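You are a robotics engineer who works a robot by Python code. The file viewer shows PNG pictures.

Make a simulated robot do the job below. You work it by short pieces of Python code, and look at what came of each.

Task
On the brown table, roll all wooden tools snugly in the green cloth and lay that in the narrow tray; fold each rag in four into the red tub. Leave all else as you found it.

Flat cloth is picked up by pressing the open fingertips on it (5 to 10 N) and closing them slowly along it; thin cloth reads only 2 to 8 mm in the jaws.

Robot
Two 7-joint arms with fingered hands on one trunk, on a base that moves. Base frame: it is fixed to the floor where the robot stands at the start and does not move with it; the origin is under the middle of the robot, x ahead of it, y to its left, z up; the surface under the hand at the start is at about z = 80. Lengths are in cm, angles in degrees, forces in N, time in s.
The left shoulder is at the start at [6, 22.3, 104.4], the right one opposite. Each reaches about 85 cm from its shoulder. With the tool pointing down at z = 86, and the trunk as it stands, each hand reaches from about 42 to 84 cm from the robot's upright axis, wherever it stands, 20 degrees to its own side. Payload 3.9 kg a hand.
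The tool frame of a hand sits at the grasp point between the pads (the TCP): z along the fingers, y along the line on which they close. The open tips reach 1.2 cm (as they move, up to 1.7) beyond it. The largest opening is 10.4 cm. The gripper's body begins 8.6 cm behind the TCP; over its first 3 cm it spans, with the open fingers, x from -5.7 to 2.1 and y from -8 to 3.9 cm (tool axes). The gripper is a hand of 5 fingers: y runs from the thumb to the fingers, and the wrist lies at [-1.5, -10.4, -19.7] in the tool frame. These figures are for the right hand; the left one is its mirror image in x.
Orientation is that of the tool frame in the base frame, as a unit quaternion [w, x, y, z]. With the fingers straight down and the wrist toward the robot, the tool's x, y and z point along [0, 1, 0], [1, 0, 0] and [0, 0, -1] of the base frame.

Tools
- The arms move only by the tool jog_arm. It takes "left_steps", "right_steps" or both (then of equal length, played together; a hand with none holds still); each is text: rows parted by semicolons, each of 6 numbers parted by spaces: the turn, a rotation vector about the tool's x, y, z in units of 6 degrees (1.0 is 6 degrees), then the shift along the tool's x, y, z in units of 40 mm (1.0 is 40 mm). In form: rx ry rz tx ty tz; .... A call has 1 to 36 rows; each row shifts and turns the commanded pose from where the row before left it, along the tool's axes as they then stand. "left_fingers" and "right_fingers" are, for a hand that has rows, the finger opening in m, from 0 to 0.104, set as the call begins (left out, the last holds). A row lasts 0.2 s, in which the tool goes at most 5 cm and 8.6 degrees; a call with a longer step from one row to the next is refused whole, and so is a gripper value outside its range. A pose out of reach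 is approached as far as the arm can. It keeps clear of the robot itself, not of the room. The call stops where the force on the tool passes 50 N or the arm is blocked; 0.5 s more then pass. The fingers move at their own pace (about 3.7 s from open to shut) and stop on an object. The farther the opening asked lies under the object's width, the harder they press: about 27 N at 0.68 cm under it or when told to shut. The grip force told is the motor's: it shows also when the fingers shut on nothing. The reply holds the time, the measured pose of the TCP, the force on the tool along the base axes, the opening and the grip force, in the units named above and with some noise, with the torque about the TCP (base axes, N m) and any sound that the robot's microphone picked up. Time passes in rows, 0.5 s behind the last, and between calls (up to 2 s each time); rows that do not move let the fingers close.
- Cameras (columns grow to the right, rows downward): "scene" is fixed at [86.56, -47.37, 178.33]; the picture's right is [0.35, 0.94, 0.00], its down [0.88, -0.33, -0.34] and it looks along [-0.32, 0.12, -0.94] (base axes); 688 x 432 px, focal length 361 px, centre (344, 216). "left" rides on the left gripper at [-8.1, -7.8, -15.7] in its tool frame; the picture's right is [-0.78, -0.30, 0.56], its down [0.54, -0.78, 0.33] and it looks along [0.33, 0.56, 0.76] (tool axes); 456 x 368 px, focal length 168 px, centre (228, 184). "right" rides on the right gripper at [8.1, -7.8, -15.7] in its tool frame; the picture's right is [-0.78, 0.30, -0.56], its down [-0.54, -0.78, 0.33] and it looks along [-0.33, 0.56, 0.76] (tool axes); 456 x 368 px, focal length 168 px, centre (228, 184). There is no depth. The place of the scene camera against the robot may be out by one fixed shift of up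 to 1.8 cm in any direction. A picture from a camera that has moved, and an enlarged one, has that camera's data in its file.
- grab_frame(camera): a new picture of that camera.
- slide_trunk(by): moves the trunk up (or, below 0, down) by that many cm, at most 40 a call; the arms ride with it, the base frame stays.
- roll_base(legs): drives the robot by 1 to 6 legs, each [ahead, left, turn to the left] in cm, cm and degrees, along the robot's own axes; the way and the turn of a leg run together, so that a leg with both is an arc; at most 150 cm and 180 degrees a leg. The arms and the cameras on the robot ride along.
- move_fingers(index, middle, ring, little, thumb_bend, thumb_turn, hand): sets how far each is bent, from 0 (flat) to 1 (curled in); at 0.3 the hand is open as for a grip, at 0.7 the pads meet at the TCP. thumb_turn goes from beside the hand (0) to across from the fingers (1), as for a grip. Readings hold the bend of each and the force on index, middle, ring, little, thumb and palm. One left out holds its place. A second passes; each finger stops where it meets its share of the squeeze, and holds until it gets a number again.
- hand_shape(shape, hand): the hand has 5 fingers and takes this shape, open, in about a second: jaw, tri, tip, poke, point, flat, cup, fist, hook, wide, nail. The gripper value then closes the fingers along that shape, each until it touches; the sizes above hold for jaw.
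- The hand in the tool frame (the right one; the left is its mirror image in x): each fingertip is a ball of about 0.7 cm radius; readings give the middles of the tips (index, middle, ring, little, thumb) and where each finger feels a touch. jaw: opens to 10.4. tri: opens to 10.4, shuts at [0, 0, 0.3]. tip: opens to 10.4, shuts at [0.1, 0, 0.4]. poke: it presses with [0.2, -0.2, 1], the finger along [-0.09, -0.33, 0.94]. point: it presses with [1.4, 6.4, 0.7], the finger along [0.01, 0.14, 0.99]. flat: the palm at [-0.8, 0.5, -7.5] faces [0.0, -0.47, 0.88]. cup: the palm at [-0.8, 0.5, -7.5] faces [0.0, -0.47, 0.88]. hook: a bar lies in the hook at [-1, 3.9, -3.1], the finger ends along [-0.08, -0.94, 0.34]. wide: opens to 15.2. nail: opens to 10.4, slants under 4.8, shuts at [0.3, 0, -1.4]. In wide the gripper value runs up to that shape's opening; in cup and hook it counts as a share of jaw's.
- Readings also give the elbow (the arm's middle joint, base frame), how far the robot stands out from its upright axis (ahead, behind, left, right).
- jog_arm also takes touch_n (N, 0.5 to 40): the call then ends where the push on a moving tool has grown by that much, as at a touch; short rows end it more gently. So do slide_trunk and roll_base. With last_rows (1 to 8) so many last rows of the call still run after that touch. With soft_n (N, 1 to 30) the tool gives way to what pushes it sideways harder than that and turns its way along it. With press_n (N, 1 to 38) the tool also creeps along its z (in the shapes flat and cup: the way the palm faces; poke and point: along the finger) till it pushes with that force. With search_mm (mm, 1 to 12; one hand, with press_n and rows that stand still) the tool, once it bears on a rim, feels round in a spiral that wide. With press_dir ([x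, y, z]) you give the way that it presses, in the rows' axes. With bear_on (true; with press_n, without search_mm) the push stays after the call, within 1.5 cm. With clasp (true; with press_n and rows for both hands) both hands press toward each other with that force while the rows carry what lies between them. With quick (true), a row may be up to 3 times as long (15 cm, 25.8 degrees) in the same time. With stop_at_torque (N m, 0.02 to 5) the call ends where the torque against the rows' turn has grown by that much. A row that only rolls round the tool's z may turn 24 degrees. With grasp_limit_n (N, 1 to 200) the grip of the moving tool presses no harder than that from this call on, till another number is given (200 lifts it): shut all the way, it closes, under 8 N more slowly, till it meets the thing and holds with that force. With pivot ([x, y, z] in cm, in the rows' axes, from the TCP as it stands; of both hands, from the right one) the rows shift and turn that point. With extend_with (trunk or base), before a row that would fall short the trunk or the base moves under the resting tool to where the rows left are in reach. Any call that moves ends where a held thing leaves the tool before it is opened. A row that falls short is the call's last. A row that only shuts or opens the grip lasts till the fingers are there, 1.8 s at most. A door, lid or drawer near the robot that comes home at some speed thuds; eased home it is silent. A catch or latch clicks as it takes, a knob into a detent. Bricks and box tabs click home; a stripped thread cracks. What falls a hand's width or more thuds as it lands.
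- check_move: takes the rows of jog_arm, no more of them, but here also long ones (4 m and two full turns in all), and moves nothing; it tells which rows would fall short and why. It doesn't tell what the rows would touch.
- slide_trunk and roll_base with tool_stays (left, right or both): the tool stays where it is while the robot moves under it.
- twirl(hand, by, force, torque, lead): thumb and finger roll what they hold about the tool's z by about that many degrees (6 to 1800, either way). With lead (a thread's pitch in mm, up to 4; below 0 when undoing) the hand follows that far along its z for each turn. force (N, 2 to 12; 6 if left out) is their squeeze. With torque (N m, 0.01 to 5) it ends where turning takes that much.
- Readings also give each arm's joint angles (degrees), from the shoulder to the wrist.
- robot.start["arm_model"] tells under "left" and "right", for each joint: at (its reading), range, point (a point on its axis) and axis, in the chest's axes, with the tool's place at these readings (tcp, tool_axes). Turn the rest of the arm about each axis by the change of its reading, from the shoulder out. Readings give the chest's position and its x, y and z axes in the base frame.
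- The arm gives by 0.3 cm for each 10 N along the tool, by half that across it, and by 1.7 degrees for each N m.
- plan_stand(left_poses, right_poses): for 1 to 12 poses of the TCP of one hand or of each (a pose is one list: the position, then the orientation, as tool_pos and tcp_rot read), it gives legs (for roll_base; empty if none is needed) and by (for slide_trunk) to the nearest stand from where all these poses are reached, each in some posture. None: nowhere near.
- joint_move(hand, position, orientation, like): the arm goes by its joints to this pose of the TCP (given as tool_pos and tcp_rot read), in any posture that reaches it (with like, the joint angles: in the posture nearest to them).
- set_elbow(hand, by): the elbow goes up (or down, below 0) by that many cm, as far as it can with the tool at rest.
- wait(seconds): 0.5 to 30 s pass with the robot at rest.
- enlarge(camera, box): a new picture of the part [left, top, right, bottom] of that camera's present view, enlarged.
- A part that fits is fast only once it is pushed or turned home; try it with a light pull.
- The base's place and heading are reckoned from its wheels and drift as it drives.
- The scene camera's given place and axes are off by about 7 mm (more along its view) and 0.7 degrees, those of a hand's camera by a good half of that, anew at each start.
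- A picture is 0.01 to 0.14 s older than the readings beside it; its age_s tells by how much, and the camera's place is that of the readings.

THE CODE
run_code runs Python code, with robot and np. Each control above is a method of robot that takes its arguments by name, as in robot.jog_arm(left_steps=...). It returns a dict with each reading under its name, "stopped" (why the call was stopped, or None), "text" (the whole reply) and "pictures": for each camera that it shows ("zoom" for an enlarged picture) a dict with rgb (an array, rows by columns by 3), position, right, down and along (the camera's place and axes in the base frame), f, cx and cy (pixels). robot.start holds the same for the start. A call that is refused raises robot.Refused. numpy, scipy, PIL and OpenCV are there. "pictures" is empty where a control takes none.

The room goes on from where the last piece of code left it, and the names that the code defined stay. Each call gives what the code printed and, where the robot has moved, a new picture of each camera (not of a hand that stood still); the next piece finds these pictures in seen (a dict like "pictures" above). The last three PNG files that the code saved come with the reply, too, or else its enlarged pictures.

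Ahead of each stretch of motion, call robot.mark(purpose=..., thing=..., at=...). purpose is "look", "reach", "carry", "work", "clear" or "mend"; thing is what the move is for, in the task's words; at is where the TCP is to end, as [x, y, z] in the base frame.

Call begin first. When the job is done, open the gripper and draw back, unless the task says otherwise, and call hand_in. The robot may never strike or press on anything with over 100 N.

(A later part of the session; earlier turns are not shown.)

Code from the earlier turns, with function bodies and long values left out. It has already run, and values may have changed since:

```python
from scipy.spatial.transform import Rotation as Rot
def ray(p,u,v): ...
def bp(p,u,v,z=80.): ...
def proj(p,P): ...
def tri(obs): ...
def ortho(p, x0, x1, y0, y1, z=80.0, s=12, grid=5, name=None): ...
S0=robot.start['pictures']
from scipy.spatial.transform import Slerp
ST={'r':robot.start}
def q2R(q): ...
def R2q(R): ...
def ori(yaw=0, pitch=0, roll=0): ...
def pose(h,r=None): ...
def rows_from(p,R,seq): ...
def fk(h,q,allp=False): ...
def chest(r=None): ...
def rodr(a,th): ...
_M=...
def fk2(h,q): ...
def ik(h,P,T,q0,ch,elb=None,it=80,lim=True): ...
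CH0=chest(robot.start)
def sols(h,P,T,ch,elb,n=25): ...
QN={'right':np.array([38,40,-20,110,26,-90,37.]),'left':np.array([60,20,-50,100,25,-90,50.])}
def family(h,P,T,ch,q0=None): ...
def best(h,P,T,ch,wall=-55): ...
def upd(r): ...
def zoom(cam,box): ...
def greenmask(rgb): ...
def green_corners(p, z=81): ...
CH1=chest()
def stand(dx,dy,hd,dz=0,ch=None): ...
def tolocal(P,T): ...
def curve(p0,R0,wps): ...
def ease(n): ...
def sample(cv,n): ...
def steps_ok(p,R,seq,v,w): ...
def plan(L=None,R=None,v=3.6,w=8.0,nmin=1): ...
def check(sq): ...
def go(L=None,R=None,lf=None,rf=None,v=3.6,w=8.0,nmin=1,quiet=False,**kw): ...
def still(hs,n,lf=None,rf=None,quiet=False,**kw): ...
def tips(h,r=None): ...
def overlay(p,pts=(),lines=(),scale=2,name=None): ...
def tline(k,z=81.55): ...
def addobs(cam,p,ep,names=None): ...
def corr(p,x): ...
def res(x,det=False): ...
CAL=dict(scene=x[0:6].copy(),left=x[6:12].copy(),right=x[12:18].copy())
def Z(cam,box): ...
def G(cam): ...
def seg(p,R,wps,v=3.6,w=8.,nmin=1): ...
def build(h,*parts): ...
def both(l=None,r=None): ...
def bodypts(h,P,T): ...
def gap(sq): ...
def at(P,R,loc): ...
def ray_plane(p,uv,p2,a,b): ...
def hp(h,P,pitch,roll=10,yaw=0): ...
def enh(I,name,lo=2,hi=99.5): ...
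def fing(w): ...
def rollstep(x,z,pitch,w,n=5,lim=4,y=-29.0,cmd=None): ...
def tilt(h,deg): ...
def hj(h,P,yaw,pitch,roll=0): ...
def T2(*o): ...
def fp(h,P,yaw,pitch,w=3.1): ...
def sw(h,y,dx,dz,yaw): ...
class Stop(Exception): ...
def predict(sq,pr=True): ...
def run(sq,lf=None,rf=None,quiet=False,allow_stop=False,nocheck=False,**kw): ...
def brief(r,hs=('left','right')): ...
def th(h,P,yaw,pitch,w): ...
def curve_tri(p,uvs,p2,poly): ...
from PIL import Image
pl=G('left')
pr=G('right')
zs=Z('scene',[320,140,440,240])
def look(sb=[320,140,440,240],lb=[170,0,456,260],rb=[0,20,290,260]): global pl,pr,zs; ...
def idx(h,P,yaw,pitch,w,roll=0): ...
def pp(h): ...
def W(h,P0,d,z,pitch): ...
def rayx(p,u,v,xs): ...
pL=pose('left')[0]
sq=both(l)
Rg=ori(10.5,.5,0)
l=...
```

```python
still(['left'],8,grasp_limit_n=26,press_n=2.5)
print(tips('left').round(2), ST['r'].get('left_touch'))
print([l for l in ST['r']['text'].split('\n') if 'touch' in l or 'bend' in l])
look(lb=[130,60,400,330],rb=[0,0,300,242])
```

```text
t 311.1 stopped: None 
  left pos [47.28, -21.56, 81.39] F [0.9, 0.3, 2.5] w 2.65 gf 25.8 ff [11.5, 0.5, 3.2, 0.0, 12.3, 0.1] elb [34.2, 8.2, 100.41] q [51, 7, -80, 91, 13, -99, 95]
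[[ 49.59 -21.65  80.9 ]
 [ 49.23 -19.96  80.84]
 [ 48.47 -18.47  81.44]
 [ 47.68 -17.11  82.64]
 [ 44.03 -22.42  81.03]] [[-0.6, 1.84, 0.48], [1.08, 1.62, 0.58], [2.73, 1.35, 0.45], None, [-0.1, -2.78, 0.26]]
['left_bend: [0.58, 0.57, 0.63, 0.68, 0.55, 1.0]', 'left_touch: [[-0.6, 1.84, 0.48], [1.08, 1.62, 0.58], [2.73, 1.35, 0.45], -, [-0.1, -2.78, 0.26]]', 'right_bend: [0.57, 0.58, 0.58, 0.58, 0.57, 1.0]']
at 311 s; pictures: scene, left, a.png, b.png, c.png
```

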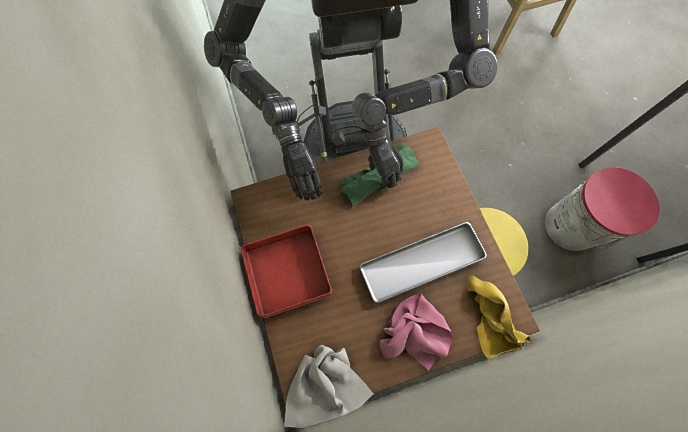

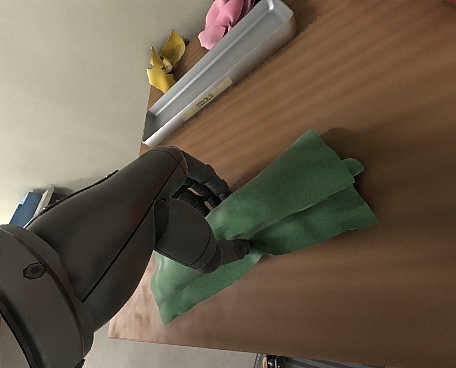

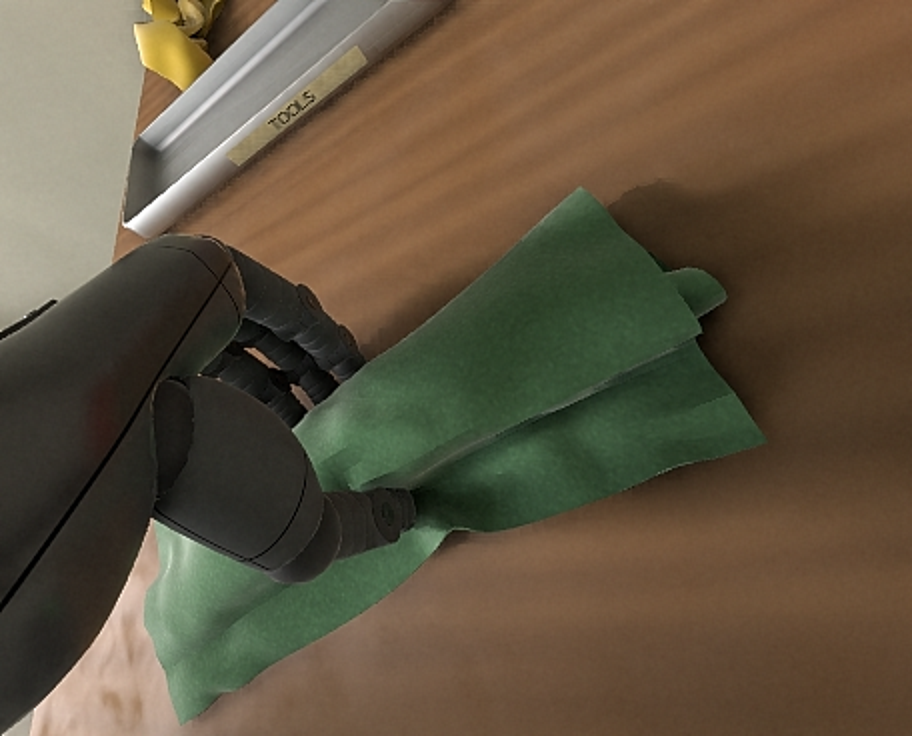

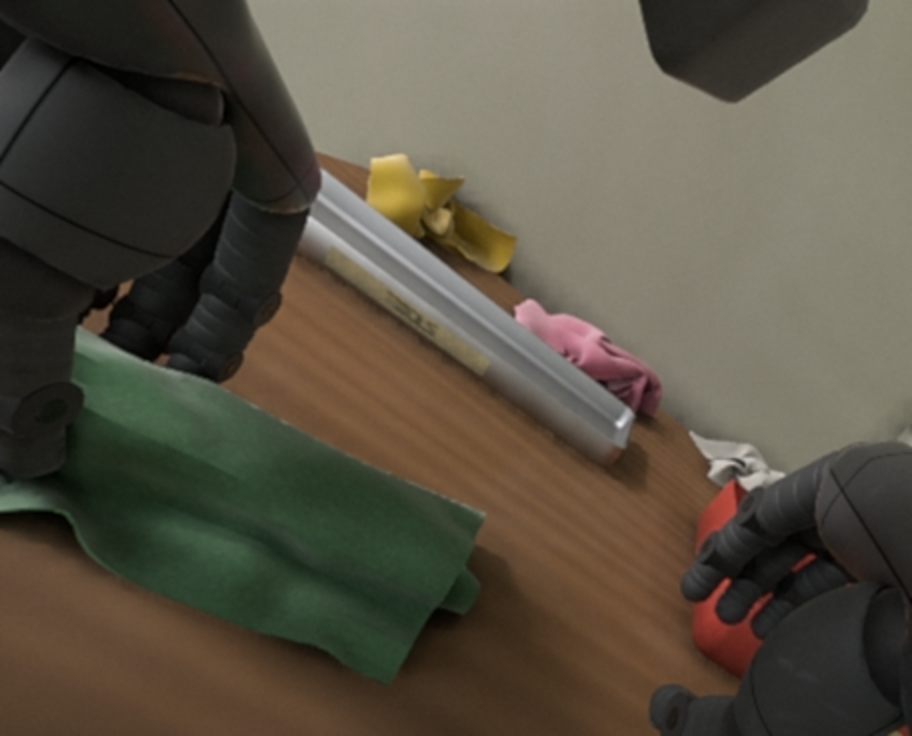

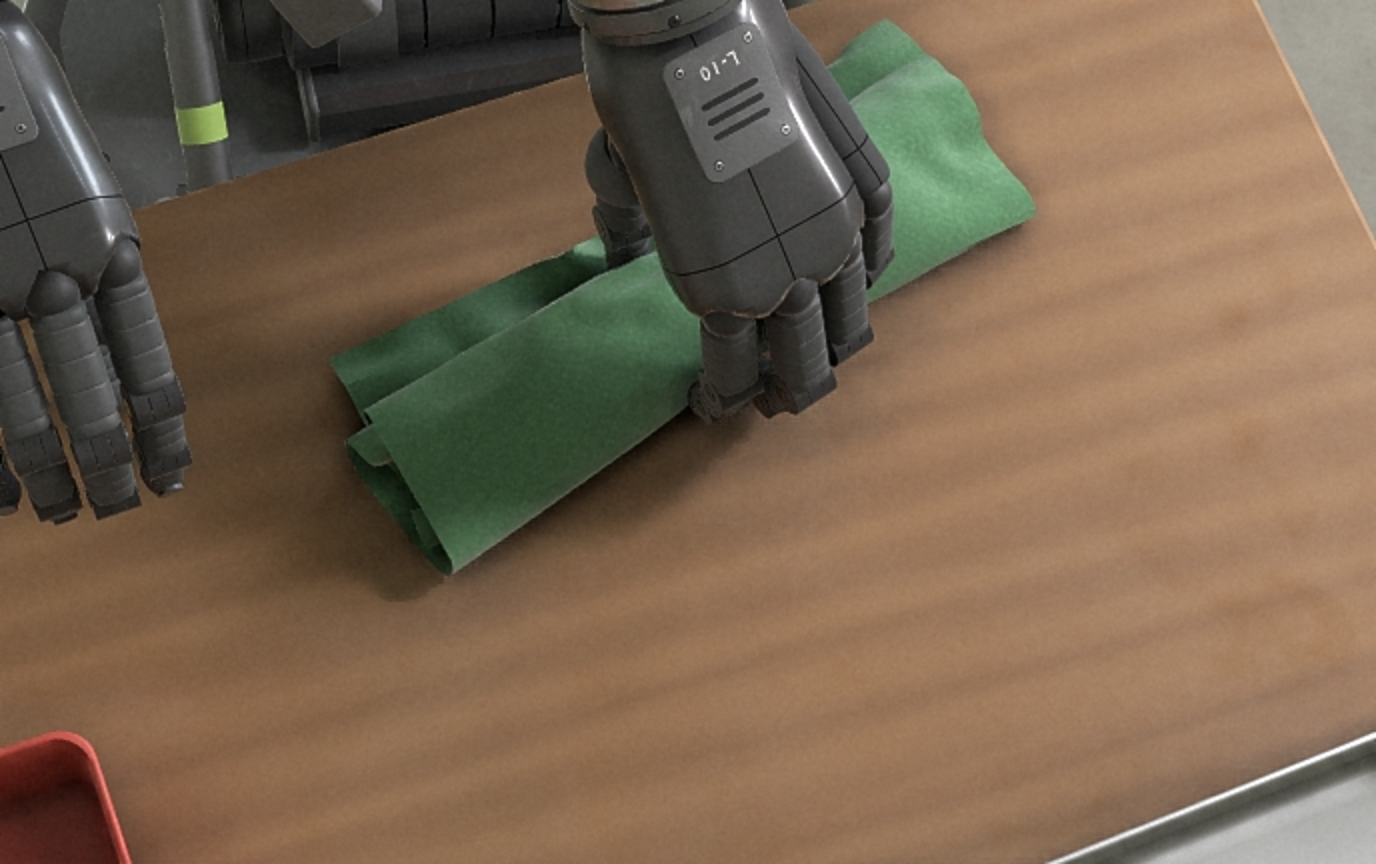

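```python
pL=pose('left')[0]
robot.mark(purpose='carry',thing='green cloth with the wooden tools',at=[52,-21,87.5])
go(L=[(pL+[0,0,2],None)],v=.3)
print(tips('left').round(2), ST['r'].get('left_touch'))
if ST['r']['left_gripper_width']>1.5:
    run(both(build('left',([(pL+[1.2,.2,4.3],ori(7,4,0)),(np.array([52,-21,87.5]),ori(0,12,0))],dict(v=.8)))))
    print(tips('left').round(2), ST['r'].get('left_touch'))
look(lb=[130,60,400,330],rb=[0,0,300,242])
```

```text
t 313.5 stopped: None 
  left pos [47.26, -21.61, 83.33] F [0.5, 0.5, -1.0] w 2.59 gf 25.9 ff [11.9, 0.7, 1.3, 0.0, 13.0, 0.1] elb [34.6, 8.2, 100.9] q [52, 7, -78, 93, 14, -101, 94]
[[ 49.57 -21.7   82.84]
 [ 49.21 -20.02  82.77]
 [ 48.34 -18.63  83.38]
 [ 47.66 -17.15  84.56]
 [ 44.   -22.47  82.98]] [[-0.52, 1.78, 0.47], [1.09, 1.58, 0.54], [2.61, 1.33, 0.52], None, [-0.19, -2.85, 0.29]]
t 316.7 stopped: None 
  left pos [51.96, -21.02, 87.51] F [0.7, 0.1, -0.5] w 2.59 gf 26.4 ff [12.0, 0.6, 1.2, 0.0, 12.8, 0.1] elb [36.6, 10.8, 103.6] q [57, 12, -82, 97, 8, -94, 88]
[[ 54.27 -21.52  87.48]
 [ 54.23 -19.8   87.4 ]
 [ 53.51 -18.28  87.88]
 [ 52.87 -16.7   88.95]
 [ 48.75 -21.29  86.48]] [[-0.49, 1.8, 0.51], [1.13, 1.59, 0.63], [2.68, 1.34, 0.6], None, [-0.14, -2.82, 0.25]]
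at 317 s; pictures: scene, left, a.png, b.png, c.png
```

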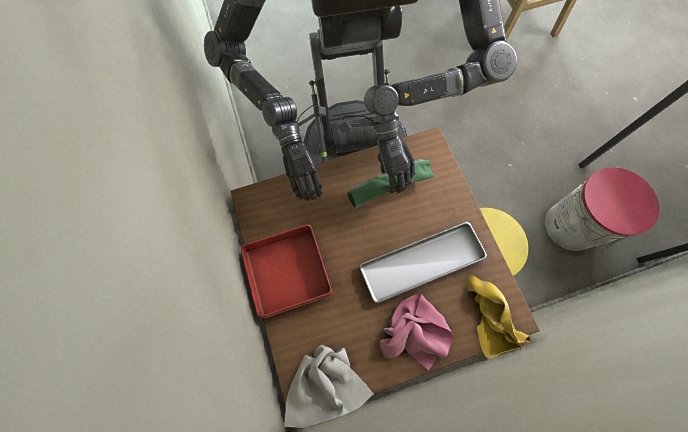

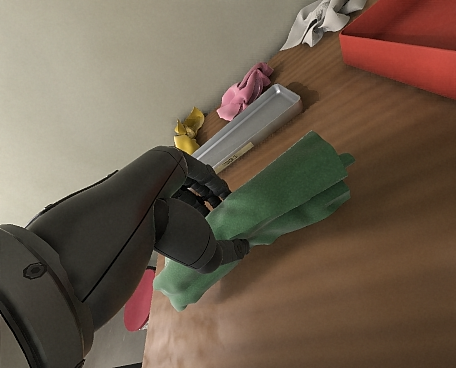

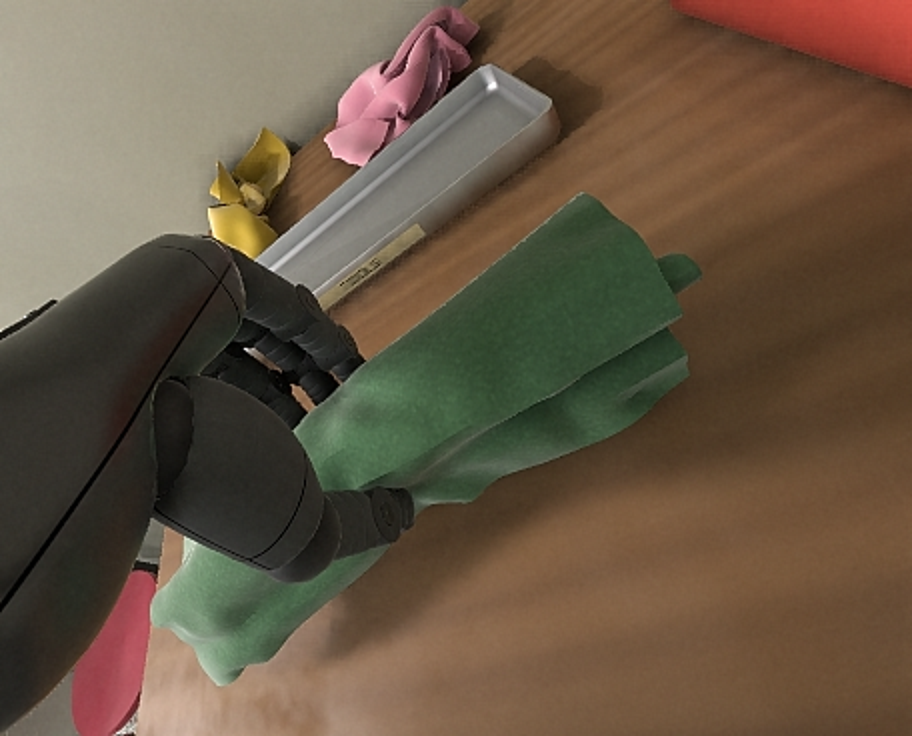

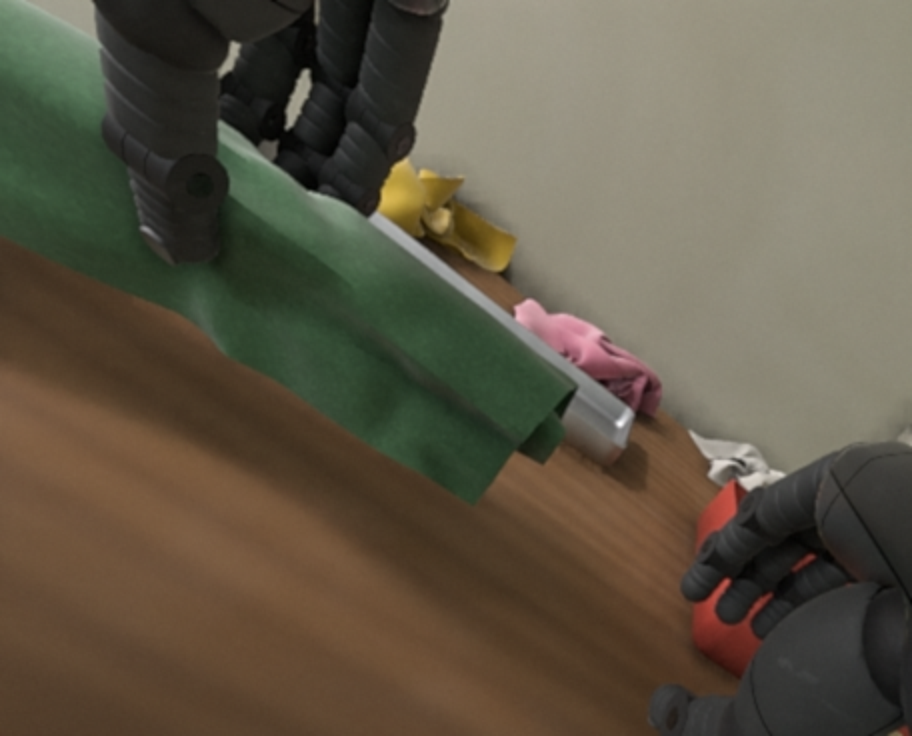

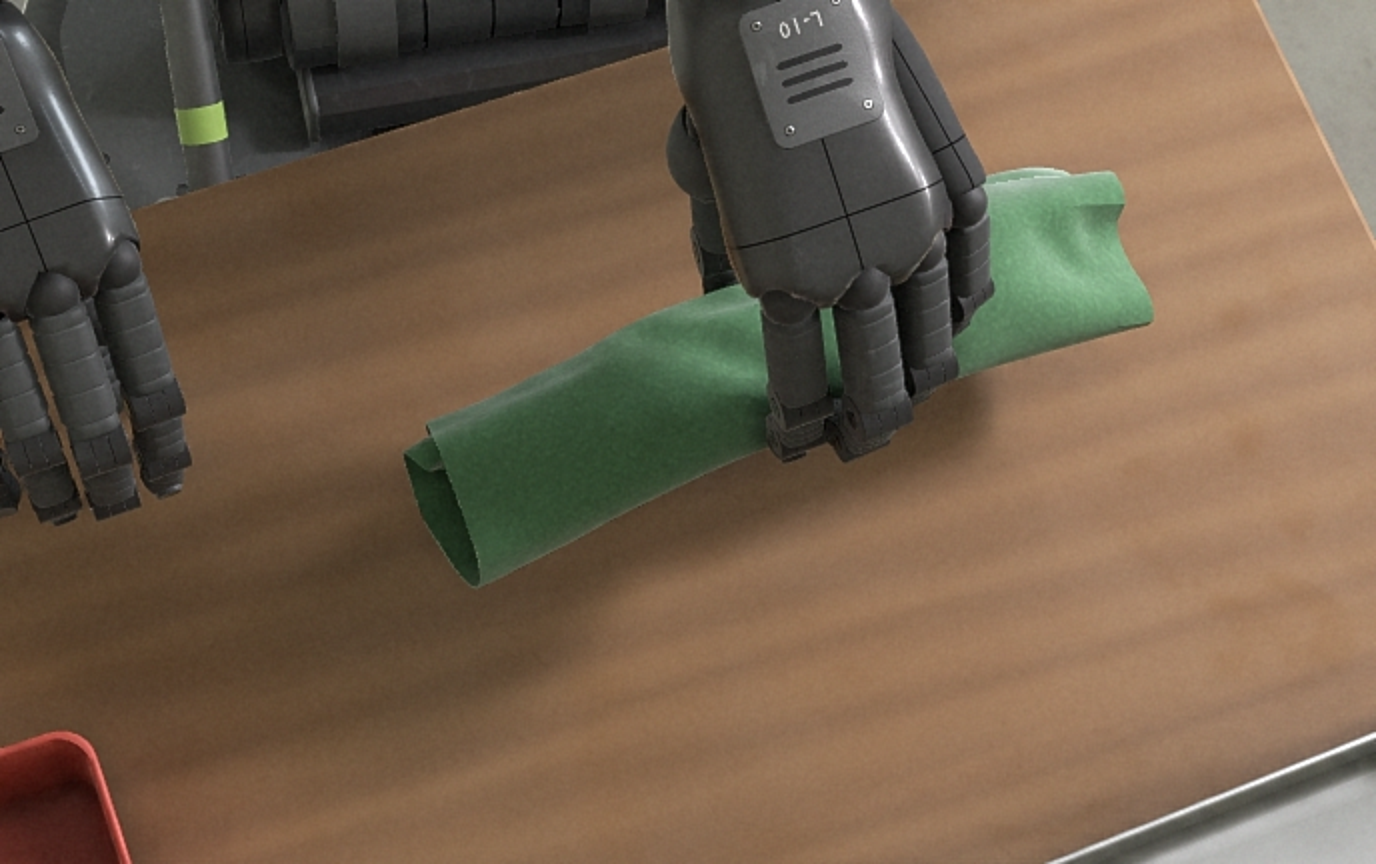

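```python
print('tail corner R',T2((pl,688,375),(pr,476,503)))
print('outer rear R',T2((pl,681,317),(pr,519,449),(zs,428,425)))
print('inner rear R',T2((pl,701,272),(pr,544,463),(zs,405,456)))
print('front R',T2((pl,583,193),(pr,576,385),(zs,478,586)))
print('tail edge',curve_tri(pl,[(600,443),(520,472),(465,503),(425,506)],pr,[(476,503),(420,475),(370,443),(290,390),(225,352),(185,318),(130,294),(60,264),(0,238)]))
print('left end',[bp(zs,u/2,v/2,87).round(1) for u,v in [(1115,172),(1152,320)]],T2((pl,152,612),(zs,1150,320)),T2((pl,225,685),(zs,1115,175)))
zt=Z('scene',[350,210,495,310]);I,_=ortho(zt,62,84,-40,2,z=82.9,s=24,grid=2,name='a.png')
z7=Z('right',[110,85,210,175]);overlay(z7,name='b.png')
```

```text
tail corner R ([49.67, -31.73, 83.71], [0.01, 0.01])
outer rear R ([49.55, -31.98, 86.97], [0.19, 0.16, 0.11])
inner rear R ([50.34, -33.05, 86.94], [0.42, 0.36, 0.18])
front R ([55.4, -32.32, 88.21], [0.18, 0.36, 0.25])
tail edge [([48.72, -28.2, 84.0], np.float64(0.2)), ([49.1, -25.23, 83.78], np.float64(0.7)), ([48.92, -22.77, 83.8], np.float64(0.2)), ([49.61, -20.99, 83.58], np.float64(0.5))]
left end [array([48.8, -7.8, 87. ]), array([54. , -8.9, 87. ])] ([51.38, -6.34, 84.39], [1.98, 1.98]) ([46.69, -5.5, 80.98], [0.37, 0.37])
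at 317 s; pictures: a.png, b.png
```

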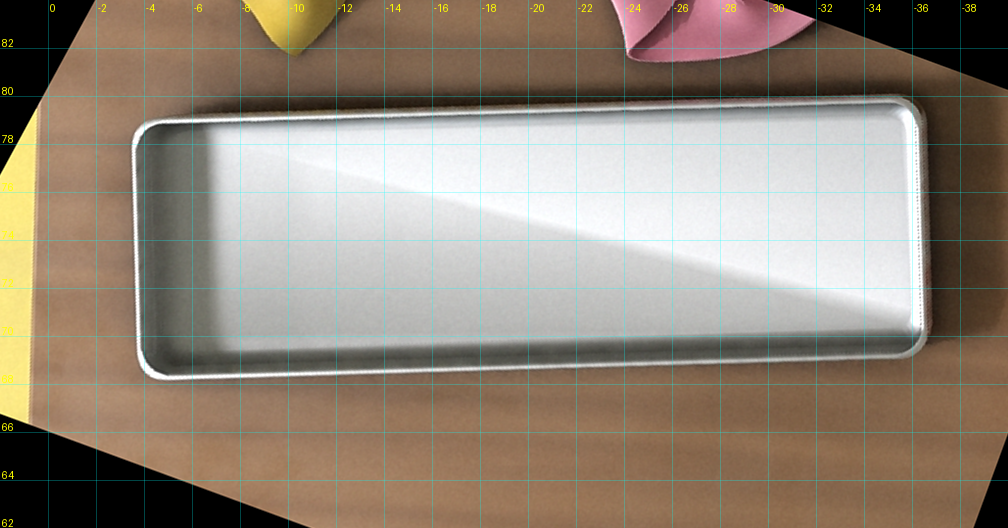

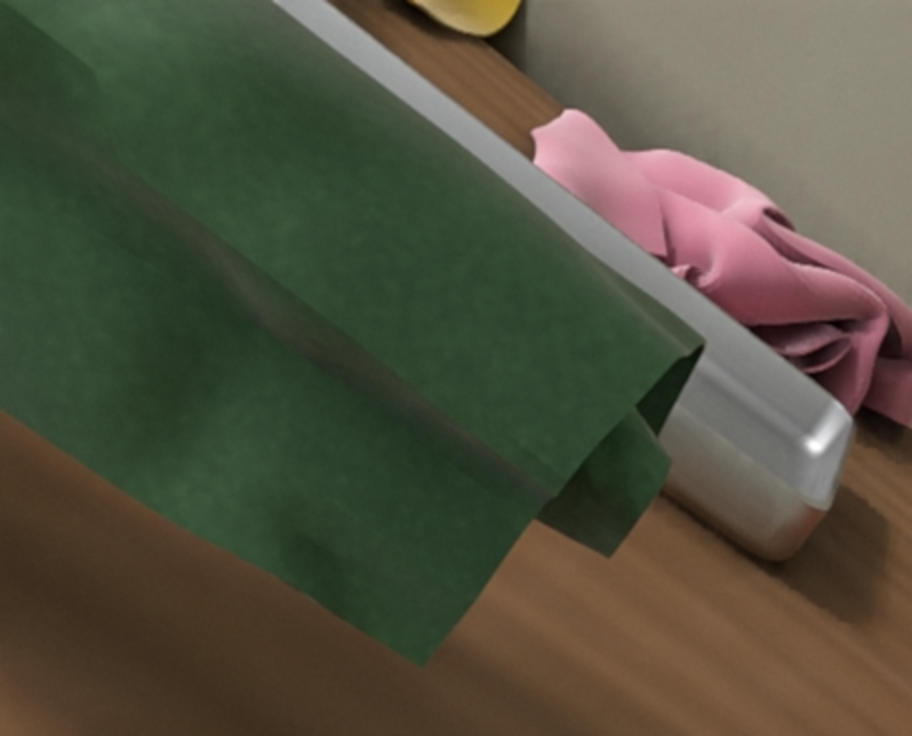

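```python
print(type(S0),list(S0.keys()))
p0=S0['scene']
try:
    p0c=corr(p0,CAL['scene'])
except Exception as e: print(e);p0c=p0
I0,_=ortho(p0c,62,84,-40,2,z=82.9,s=16,grid=2);I1,_=ortho(G('scene'),62,84,-40,2,z=82.9,s=16,grid=2)
A=Image.new('RGB',(I0.width*2,I0.height));A.paste(I0,(0,0));A.paste(I1,(I0.width,0));A.save('a.png')
print(CH1,chest(robot.start),chest())
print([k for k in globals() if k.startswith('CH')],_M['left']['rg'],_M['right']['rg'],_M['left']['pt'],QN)
zr=Z('scene',[270,265,550,432]);I,_=ortho(zr,76,106,-70,4,z=82,s=18,grid=4,name='b.png')
```

```text
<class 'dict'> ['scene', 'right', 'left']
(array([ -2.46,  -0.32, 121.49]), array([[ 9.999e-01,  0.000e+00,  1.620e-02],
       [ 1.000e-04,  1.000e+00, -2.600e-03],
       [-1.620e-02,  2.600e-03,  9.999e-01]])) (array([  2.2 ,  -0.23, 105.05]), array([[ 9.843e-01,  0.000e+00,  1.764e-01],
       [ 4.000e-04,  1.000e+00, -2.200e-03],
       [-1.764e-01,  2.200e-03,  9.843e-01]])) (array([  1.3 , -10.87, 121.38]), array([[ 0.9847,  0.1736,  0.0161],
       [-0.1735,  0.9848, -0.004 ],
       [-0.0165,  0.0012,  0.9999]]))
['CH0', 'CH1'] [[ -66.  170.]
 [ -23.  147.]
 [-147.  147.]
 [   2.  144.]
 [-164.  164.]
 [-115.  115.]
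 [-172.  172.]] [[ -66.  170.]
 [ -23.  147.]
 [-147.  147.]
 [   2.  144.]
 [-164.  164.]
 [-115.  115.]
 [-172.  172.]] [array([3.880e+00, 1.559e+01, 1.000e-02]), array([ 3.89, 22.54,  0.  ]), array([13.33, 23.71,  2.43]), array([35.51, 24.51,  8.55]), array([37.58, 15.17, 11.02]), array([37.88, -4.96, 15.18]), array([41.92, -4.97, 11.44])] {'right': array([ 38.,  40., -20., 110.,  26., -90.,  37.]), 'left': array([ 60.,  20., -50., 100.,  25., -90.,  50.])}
at 317 s; pictures: a.png, b.png
```

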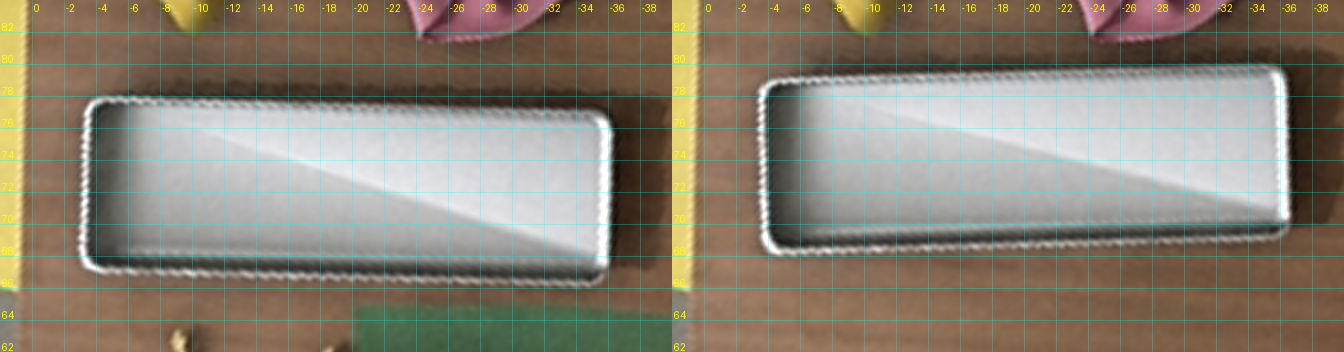

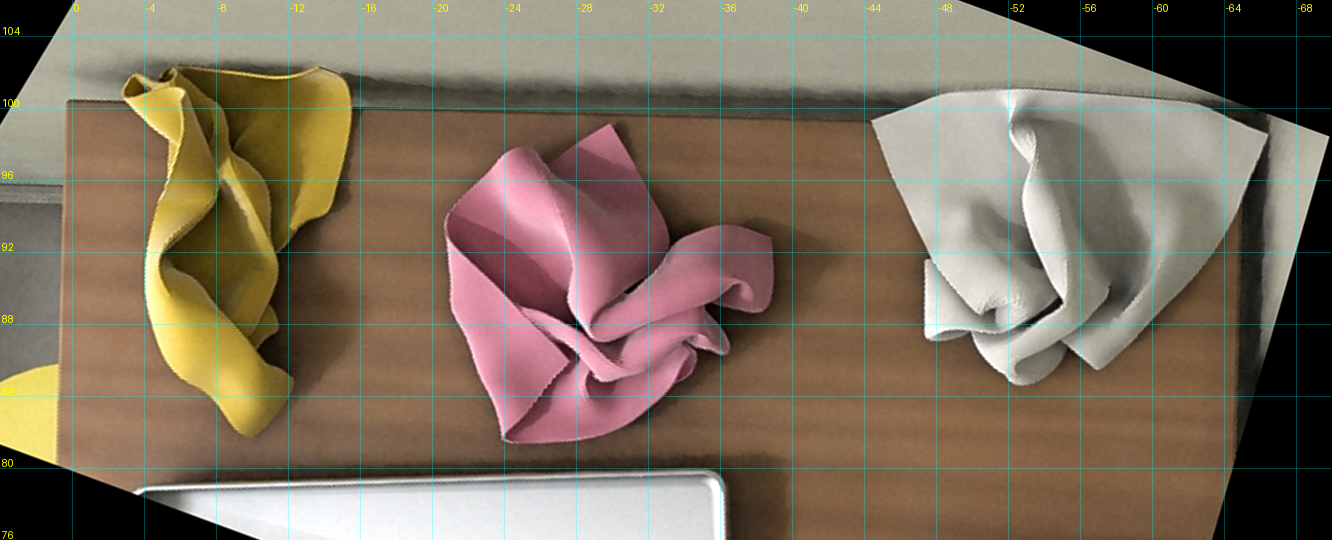

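```python
def chh(tr):
    a=tr/16.;p=CH0[0]*(1-a)+CH1[0]*a if a>=0 else CH0[0]+[0,0,tr]
    a=max(a,0);R=Slerp([0,1],Rot.from_matrix([CH0[1],CH1[1]]))(min(a,1)).as_matrix();return p,R
keys={'left':[('tray',[77.3,-20,84],2,15),('yel',[84,-10,82],-10,10),('yel2',[92,-10,84],-10,25),('pink',[86,-26,84],-15,15),('n8',[48,-8,81.3],0,0),('n20',[48,-20,81.3],0,0),('f8',[65,-8,81.3],0,0),('f22',[65,-22,81.3],0,0),('hi',[58,-8,108],0,30)],
'right':[('pink',[86,-28,84],5,15),('grey',[87,-56,82],-10,20),('tub',[64,-55,83],-5,0),('n32',[48,-32,81.3],0,0),('n20',[48,-20,81.3],0,0),('f32',[65,-32,81.3],0,0),('f18',[65,-18,81.3],0,0),('hi',[58,-32,108],0,30)]}
for (dx,dy,hd,tr) in [(3.7,-11.2,-9.8,0),(8,-12,-9.8,4),(11.5,-12.5,-9.8,4),(11.5,-12.5,-9.8,8),(12,-12.5,-3,6),(14,-13,-5,10)]:
    ch=stand(dx,dy,hd,0,chh(tr));s=''
    for h in keys:
        s+=' |'+h[0]
        for n,P,yw,pt in keys[h]:
            b=best(h,np.array(P,float),ori(yw,pt,0),ch)
            s+=' %s:%s'%(n,'--' if b is None else int(b[3]))
    print((dx,dy,hd,tr),s)
```

```text
(3.7, -11.2, -9.8, 0)  |l tray:30 yel:39 yel2:-- pink:-- n8:11 n20:29 f8:38 f22:34 hi:21 |r pink:-- grey:-- tub:30 n32:12 n20:22 f32:52 f18:34 hi:16
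(8, -12, -9.8, 4)  |l tray:34 yel:45 yel2:35 pink:5 n8:7 n20:25 f8:37 f22:34 hi:12 |r pink:18 grey:-- tub:31 n32:12 n20:18 f32:44 f18:36 hi:13
(11.5, -12.5, -9.8, 4)  |l tray:37 yel:50 yel2:45 pink:24 n8:1 n20:19 f8:31 f22:35 hi:6 |r pink:31 grey:25 tub:-- n32:5 n20:12 f32:33 f18:37 hi:7
(11.5, -12.5, -9.8, 8)  |l tray:35 yel:47 yel2:40 pink:19 n8:6 n20:23 f8:36 f22:34 hi:5 |r pink:26 grey:-- tub:34 n32:10 n20:17 f32:39 f18:36 hi:10
(12, -12.5, -3, 6)  |l tray:27 yel:38 yel2:30 pink:5 n8:8 n20:24 f8:37 f22:28 hi:9 |r pink:43 grey:39 tub:-- n32:2 n20:9 f32:16 f18:40 hi:4
(14, -13, -5, 10)  |l tray:30 yel:42 yel2:34 pink:12 n8:8 n20:24 f8:37 f22:31 hi:4 |r pink:39 grey:33 tub:33 n32:6 n20:13 f32:33 f18:42 hi:2
at 317 s; pictures: none, as the robot has not moved
```

```python
robot.mark(purpose='carry',thing='green cloth with the wooden tools',at=[66.5,-20.5,89])
go(L=[(np.array([59.6,-19.3,89.0]),ori(1,14,0))],R=[(np.array([48,-39.5,93.]),ori(0,20,0))],v=1.3)
r=upd(robot.roll_base(legs=[[7,0,0]]));brief(r)
r=upd(robot.slide_trunk(by=-10,tool_stays='both'));brief(r)
print(r['chest position'],r['robot x, y, heading'],r['trunk travel left (down, up)'])
look(sb=[340,170,500,310],lb=[130,0,456,263],rb=[0,0,300,242])
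```

```text
t 319.8 stopped: None 
  left pos [59.65, -19.29, 89.05] F [0.3, 0.7, -0.8] w 2.59 gf 25.6 ff [12.0, 0.6, 1.3, 0.0, 12.9, 0.1] elb [37.9, 11.7, 105.7] q [61, 14, -79, 88, 11, -84, 83]
  right pos [47.96, -39.49, 93.07] F [-1.0, -0.1, -0.6] w 3.35 gf 0.0 ff [0.0, 0.0, 0.0, 0.1, 0.1, 0.1] elb [6.5, -53.0, 95.5] q [15, 35, -21, 123, 17, -66, 28]
t 321.5 stopped: None 
  left pos [66.5, -20.63, 89.1] F [0.1, 0.6, -0.7] w 2.59 gf 26.3 ff [12.0, 0.6, 1.4, 0.0, 12.9, 0.1] elb [44.9, 10.4, 105.7] q [61, 14, -79, 88, 11, -84, 83]
  right pos [54.78, -40.78, 93.11] F [-0.9, -0.1, -0.5] w 3.35 gf 0.0 ff [0.1, 0.0, 0.0, 0.1, 0.0, 0.0] elb [13.4, -54.2, 95.5] q [15, 35, -21, 123, 17, -66, 28]
t 323.8 stopped: None 
  left pos [66.54, -20.67, 89.12] F [0.6, 0.7, -0.8] w 2.59 gf 26.0 ff [12.0, 0.7, 1.3, 0.0, 12.8, 0.0] elb [48.8, 10.2, 98.8] q [72, 15, -72, 100, 17, -98, 78]
  right pos [54.8, -40.76, 93.13] F [-0.7, 0.0, -0.9] w 3.35 gf 0.0 ff [0.0, 0.0, 0.0, 0.0, 0.0, 0.1] elb [20.6, -56.2, 87.9] q [32, 37, -17, 134, 27, -86, 30]
[10.63, -12.52, 111.16] [10.53, -12.5, -9.9] [-22.7, 16.4]
at 324 s; pictures: scene, right, left, a.png, b.png, c.png
```

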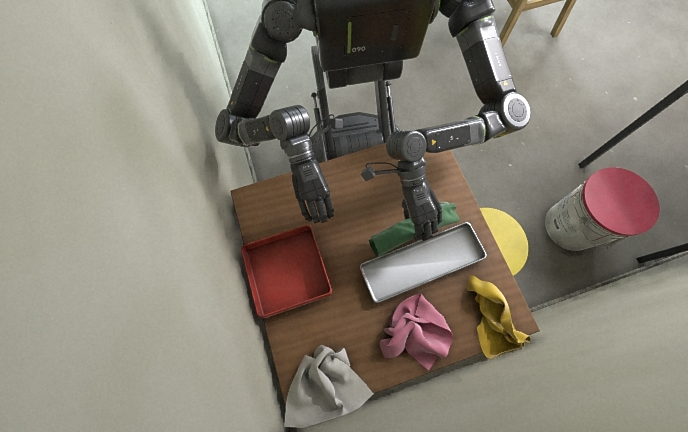

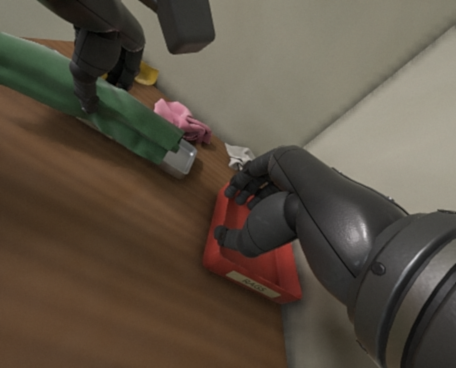

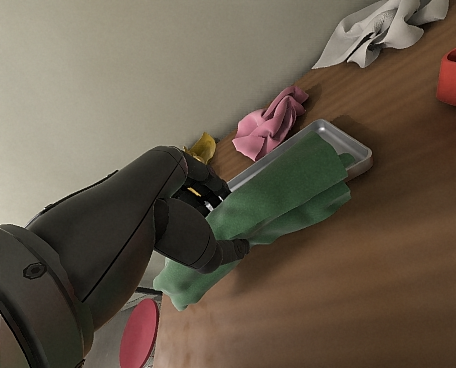

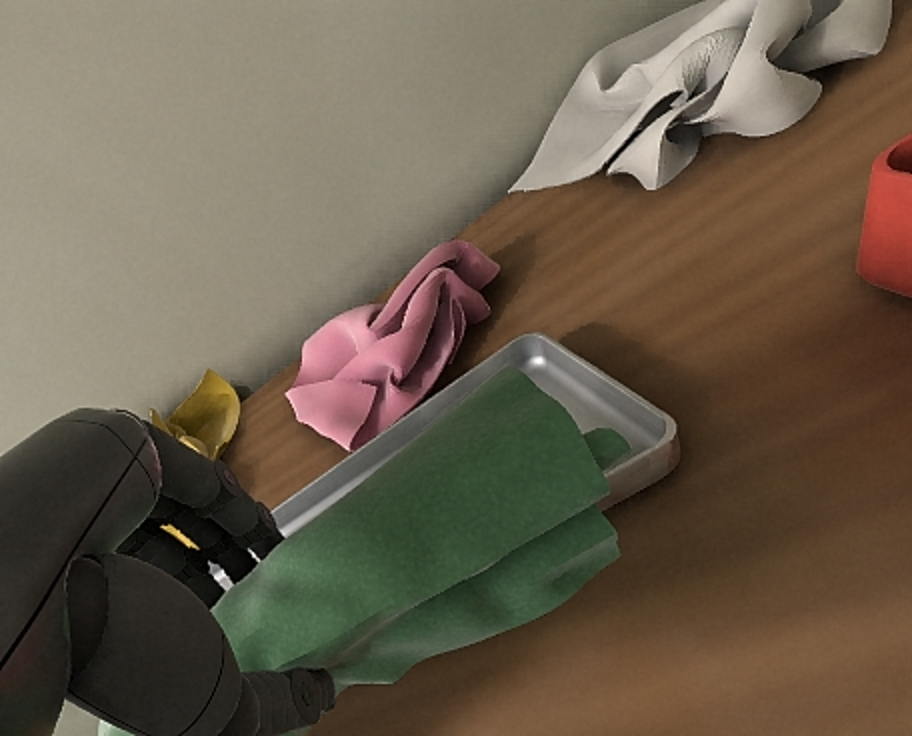

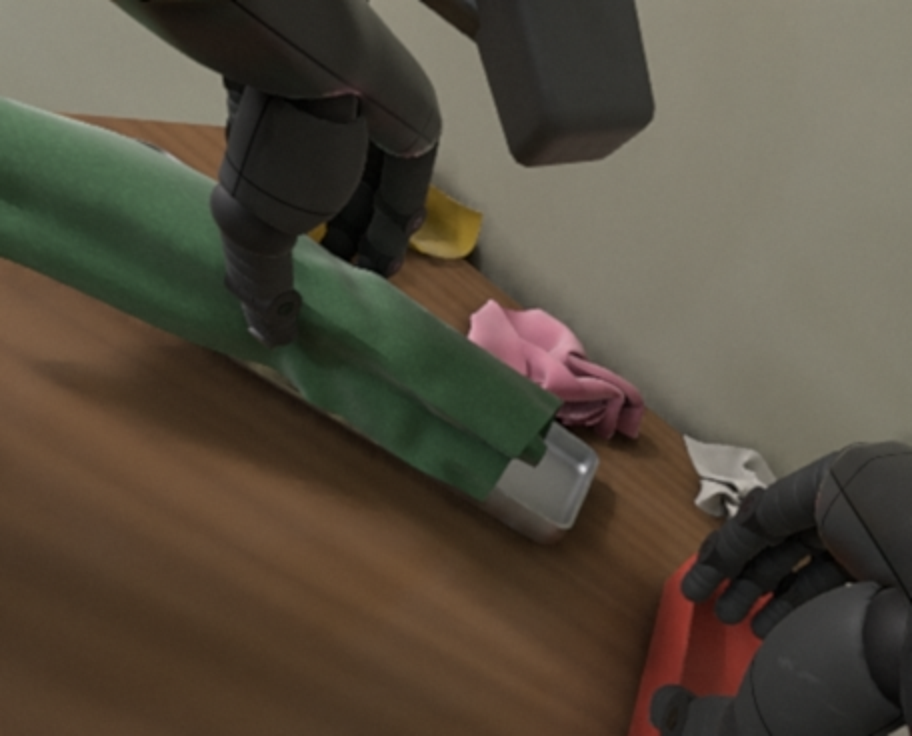

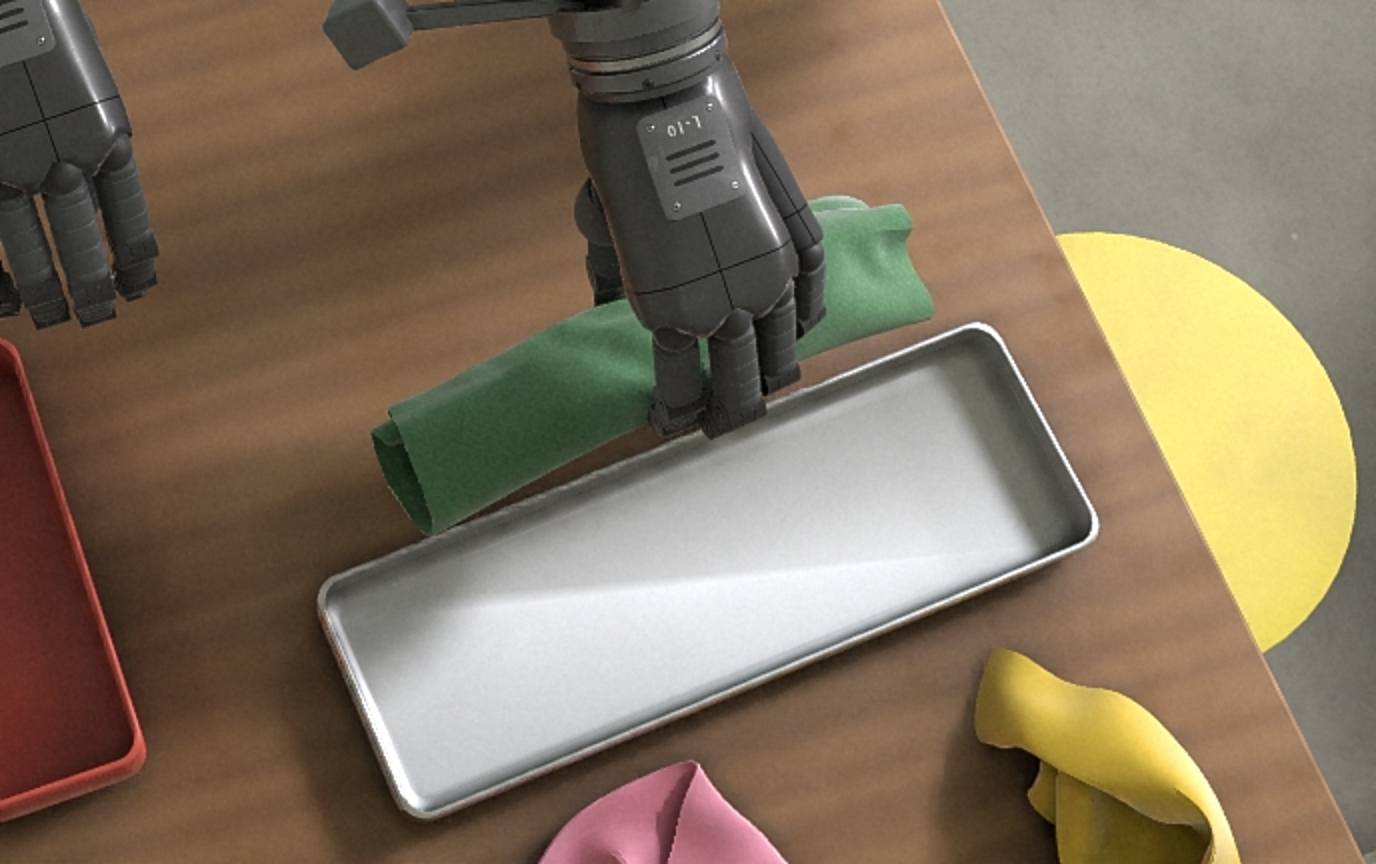

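```python
print('far R corner',bp(pl,532/2,335/2,82.9).round(2),bp(zs,420/2,817/2,82.9).round(2),T2((pl,532,335),(zs,415,815)))
print('near R corner',bp(pl,675/2,425/2,82.9).round(2),bp(zs,323/2,590/2,82.9).round(2),T2((pl,675,425),(zs,323,590)))
print('rims',[bp(zs,u/2,v/2,82.9).round(1) for u,v in [(345,572),(660,443),(965,325),(450,812),(770,678),(1085,548)]])
print('roll front',[bp(zs,u/2,v/2,89.6).round(1) for u,v in [(430,535),(540,470),(645,423),(800,358),(932,316)]])
print('roll rear',[bp(zs,u/2,v/2,88.6).round(1) for u,v in [(375,430),(392,405),(470,370),(560,323),(625,298),(820,198),(905,207)]])
overlay(zs,pts=[(t,.7) for t in tips('left')]+[(t,.7) for t in tips('right')],name='a.png');print(tips('left').round(2))
```

```text
far R corner [ 79.06 -35.93  82.9 ] [ 79.76 -35.87  82.9 ] ([79.56, -36.04, 82.51], [0.05, 0.05])
near R corner [ 69.37 -36.44  82.9 ] [ 69.47 -36.22  82.9 ] ([69.41, -36.33, 82.93], [0.12, 0.12])
rims [array([ 69.1, -35.1,  82.9]), array([ 68.5, -20. ,  82.9]), array([68.2, -4.9, 82.9]), array([ 80. , -34.6,  82.9]), array([ 79.5, -19.8,  82.9]), array([79.1, -4.7, 82.9])]
roll front [array([ 70.1, -32.1,  89.6]), array([ 69.1, -26.9,  89.6]), array([ 68.8, -22.1,  89.6]), array([ 68.4, -15. ,  89.6]), array([68.6, -9. , 89.6])]
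roll rear [array([ 65. , -32.5,  88.6]), array([ 64.2, -31.4,  88.6]), array([ 63.9, -27.8,  88.6]), array([ 63.3, -23.4,  88.6]), array([ 63.2, -20.4,  88.6]), array([ 62. , -10.7,  88.6]), array([63.6, -7.5, 88.6])]
[[ 68.85 -21.16  89.17]
 [ 68.8  -19.44  89.09]
 [ 68.06 -17.92  89.55]
 [ 67.38 -16.35  90.6 ]
 [ 63.36 -20.95  87.98]]
at 324 s; pictures: a.png
```

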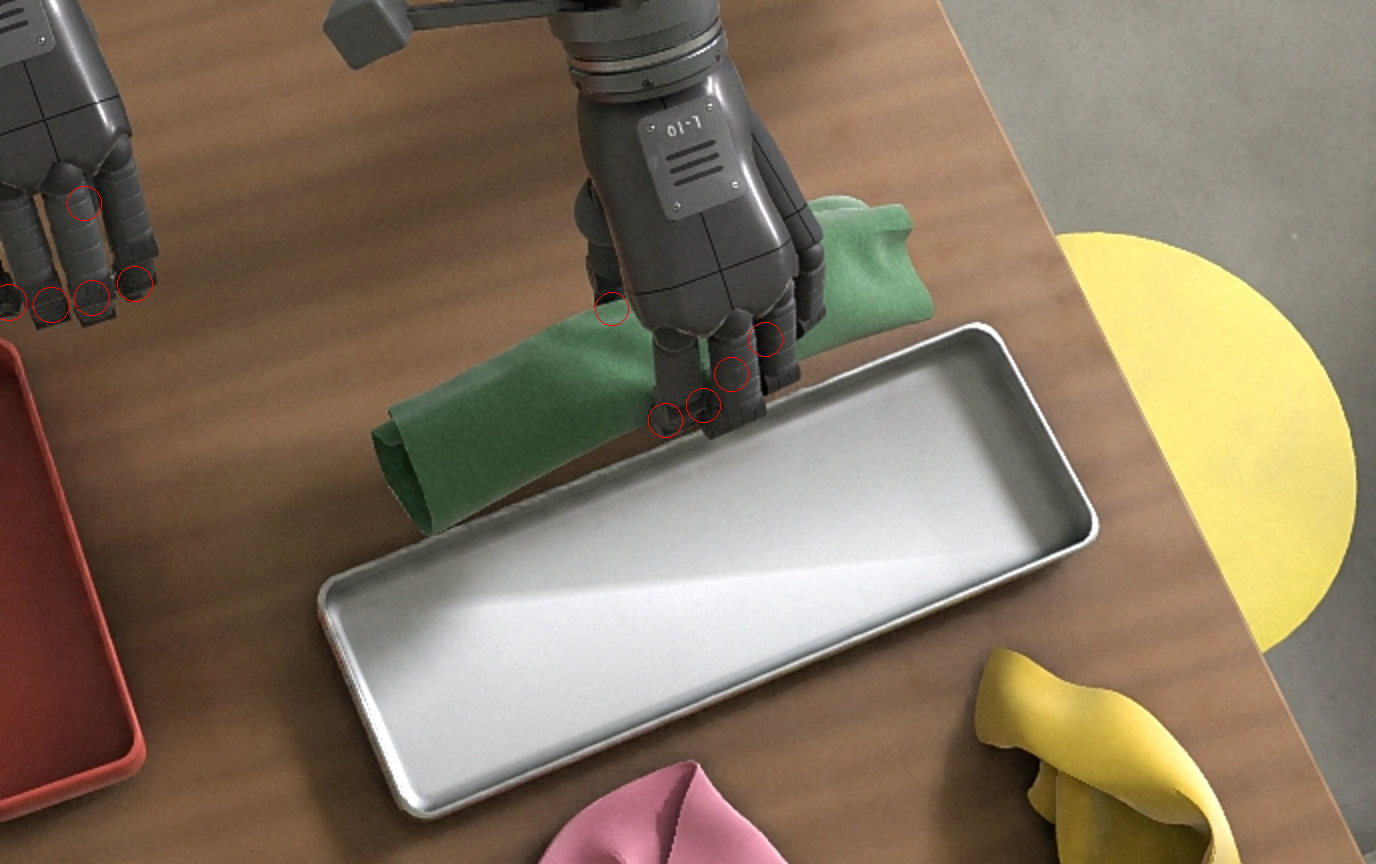

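```python
z1=Z('left',[140,225,260,322]);z2=Z('scene',[425,190,465,222]);z3=Z('right',[0,25,130,130])
overlay(z1,name='a.png');overlay(z2,name='b.png');overlay(z3,name='c.png');print(z1['position'],z3['position'])
```

```text
[ 55.76398015 -28.56861873 101.92288873] [ 41.87651123 -32.77611652 104.96209399]
at 326 s; pictures: a.png, b.png, c.png
```

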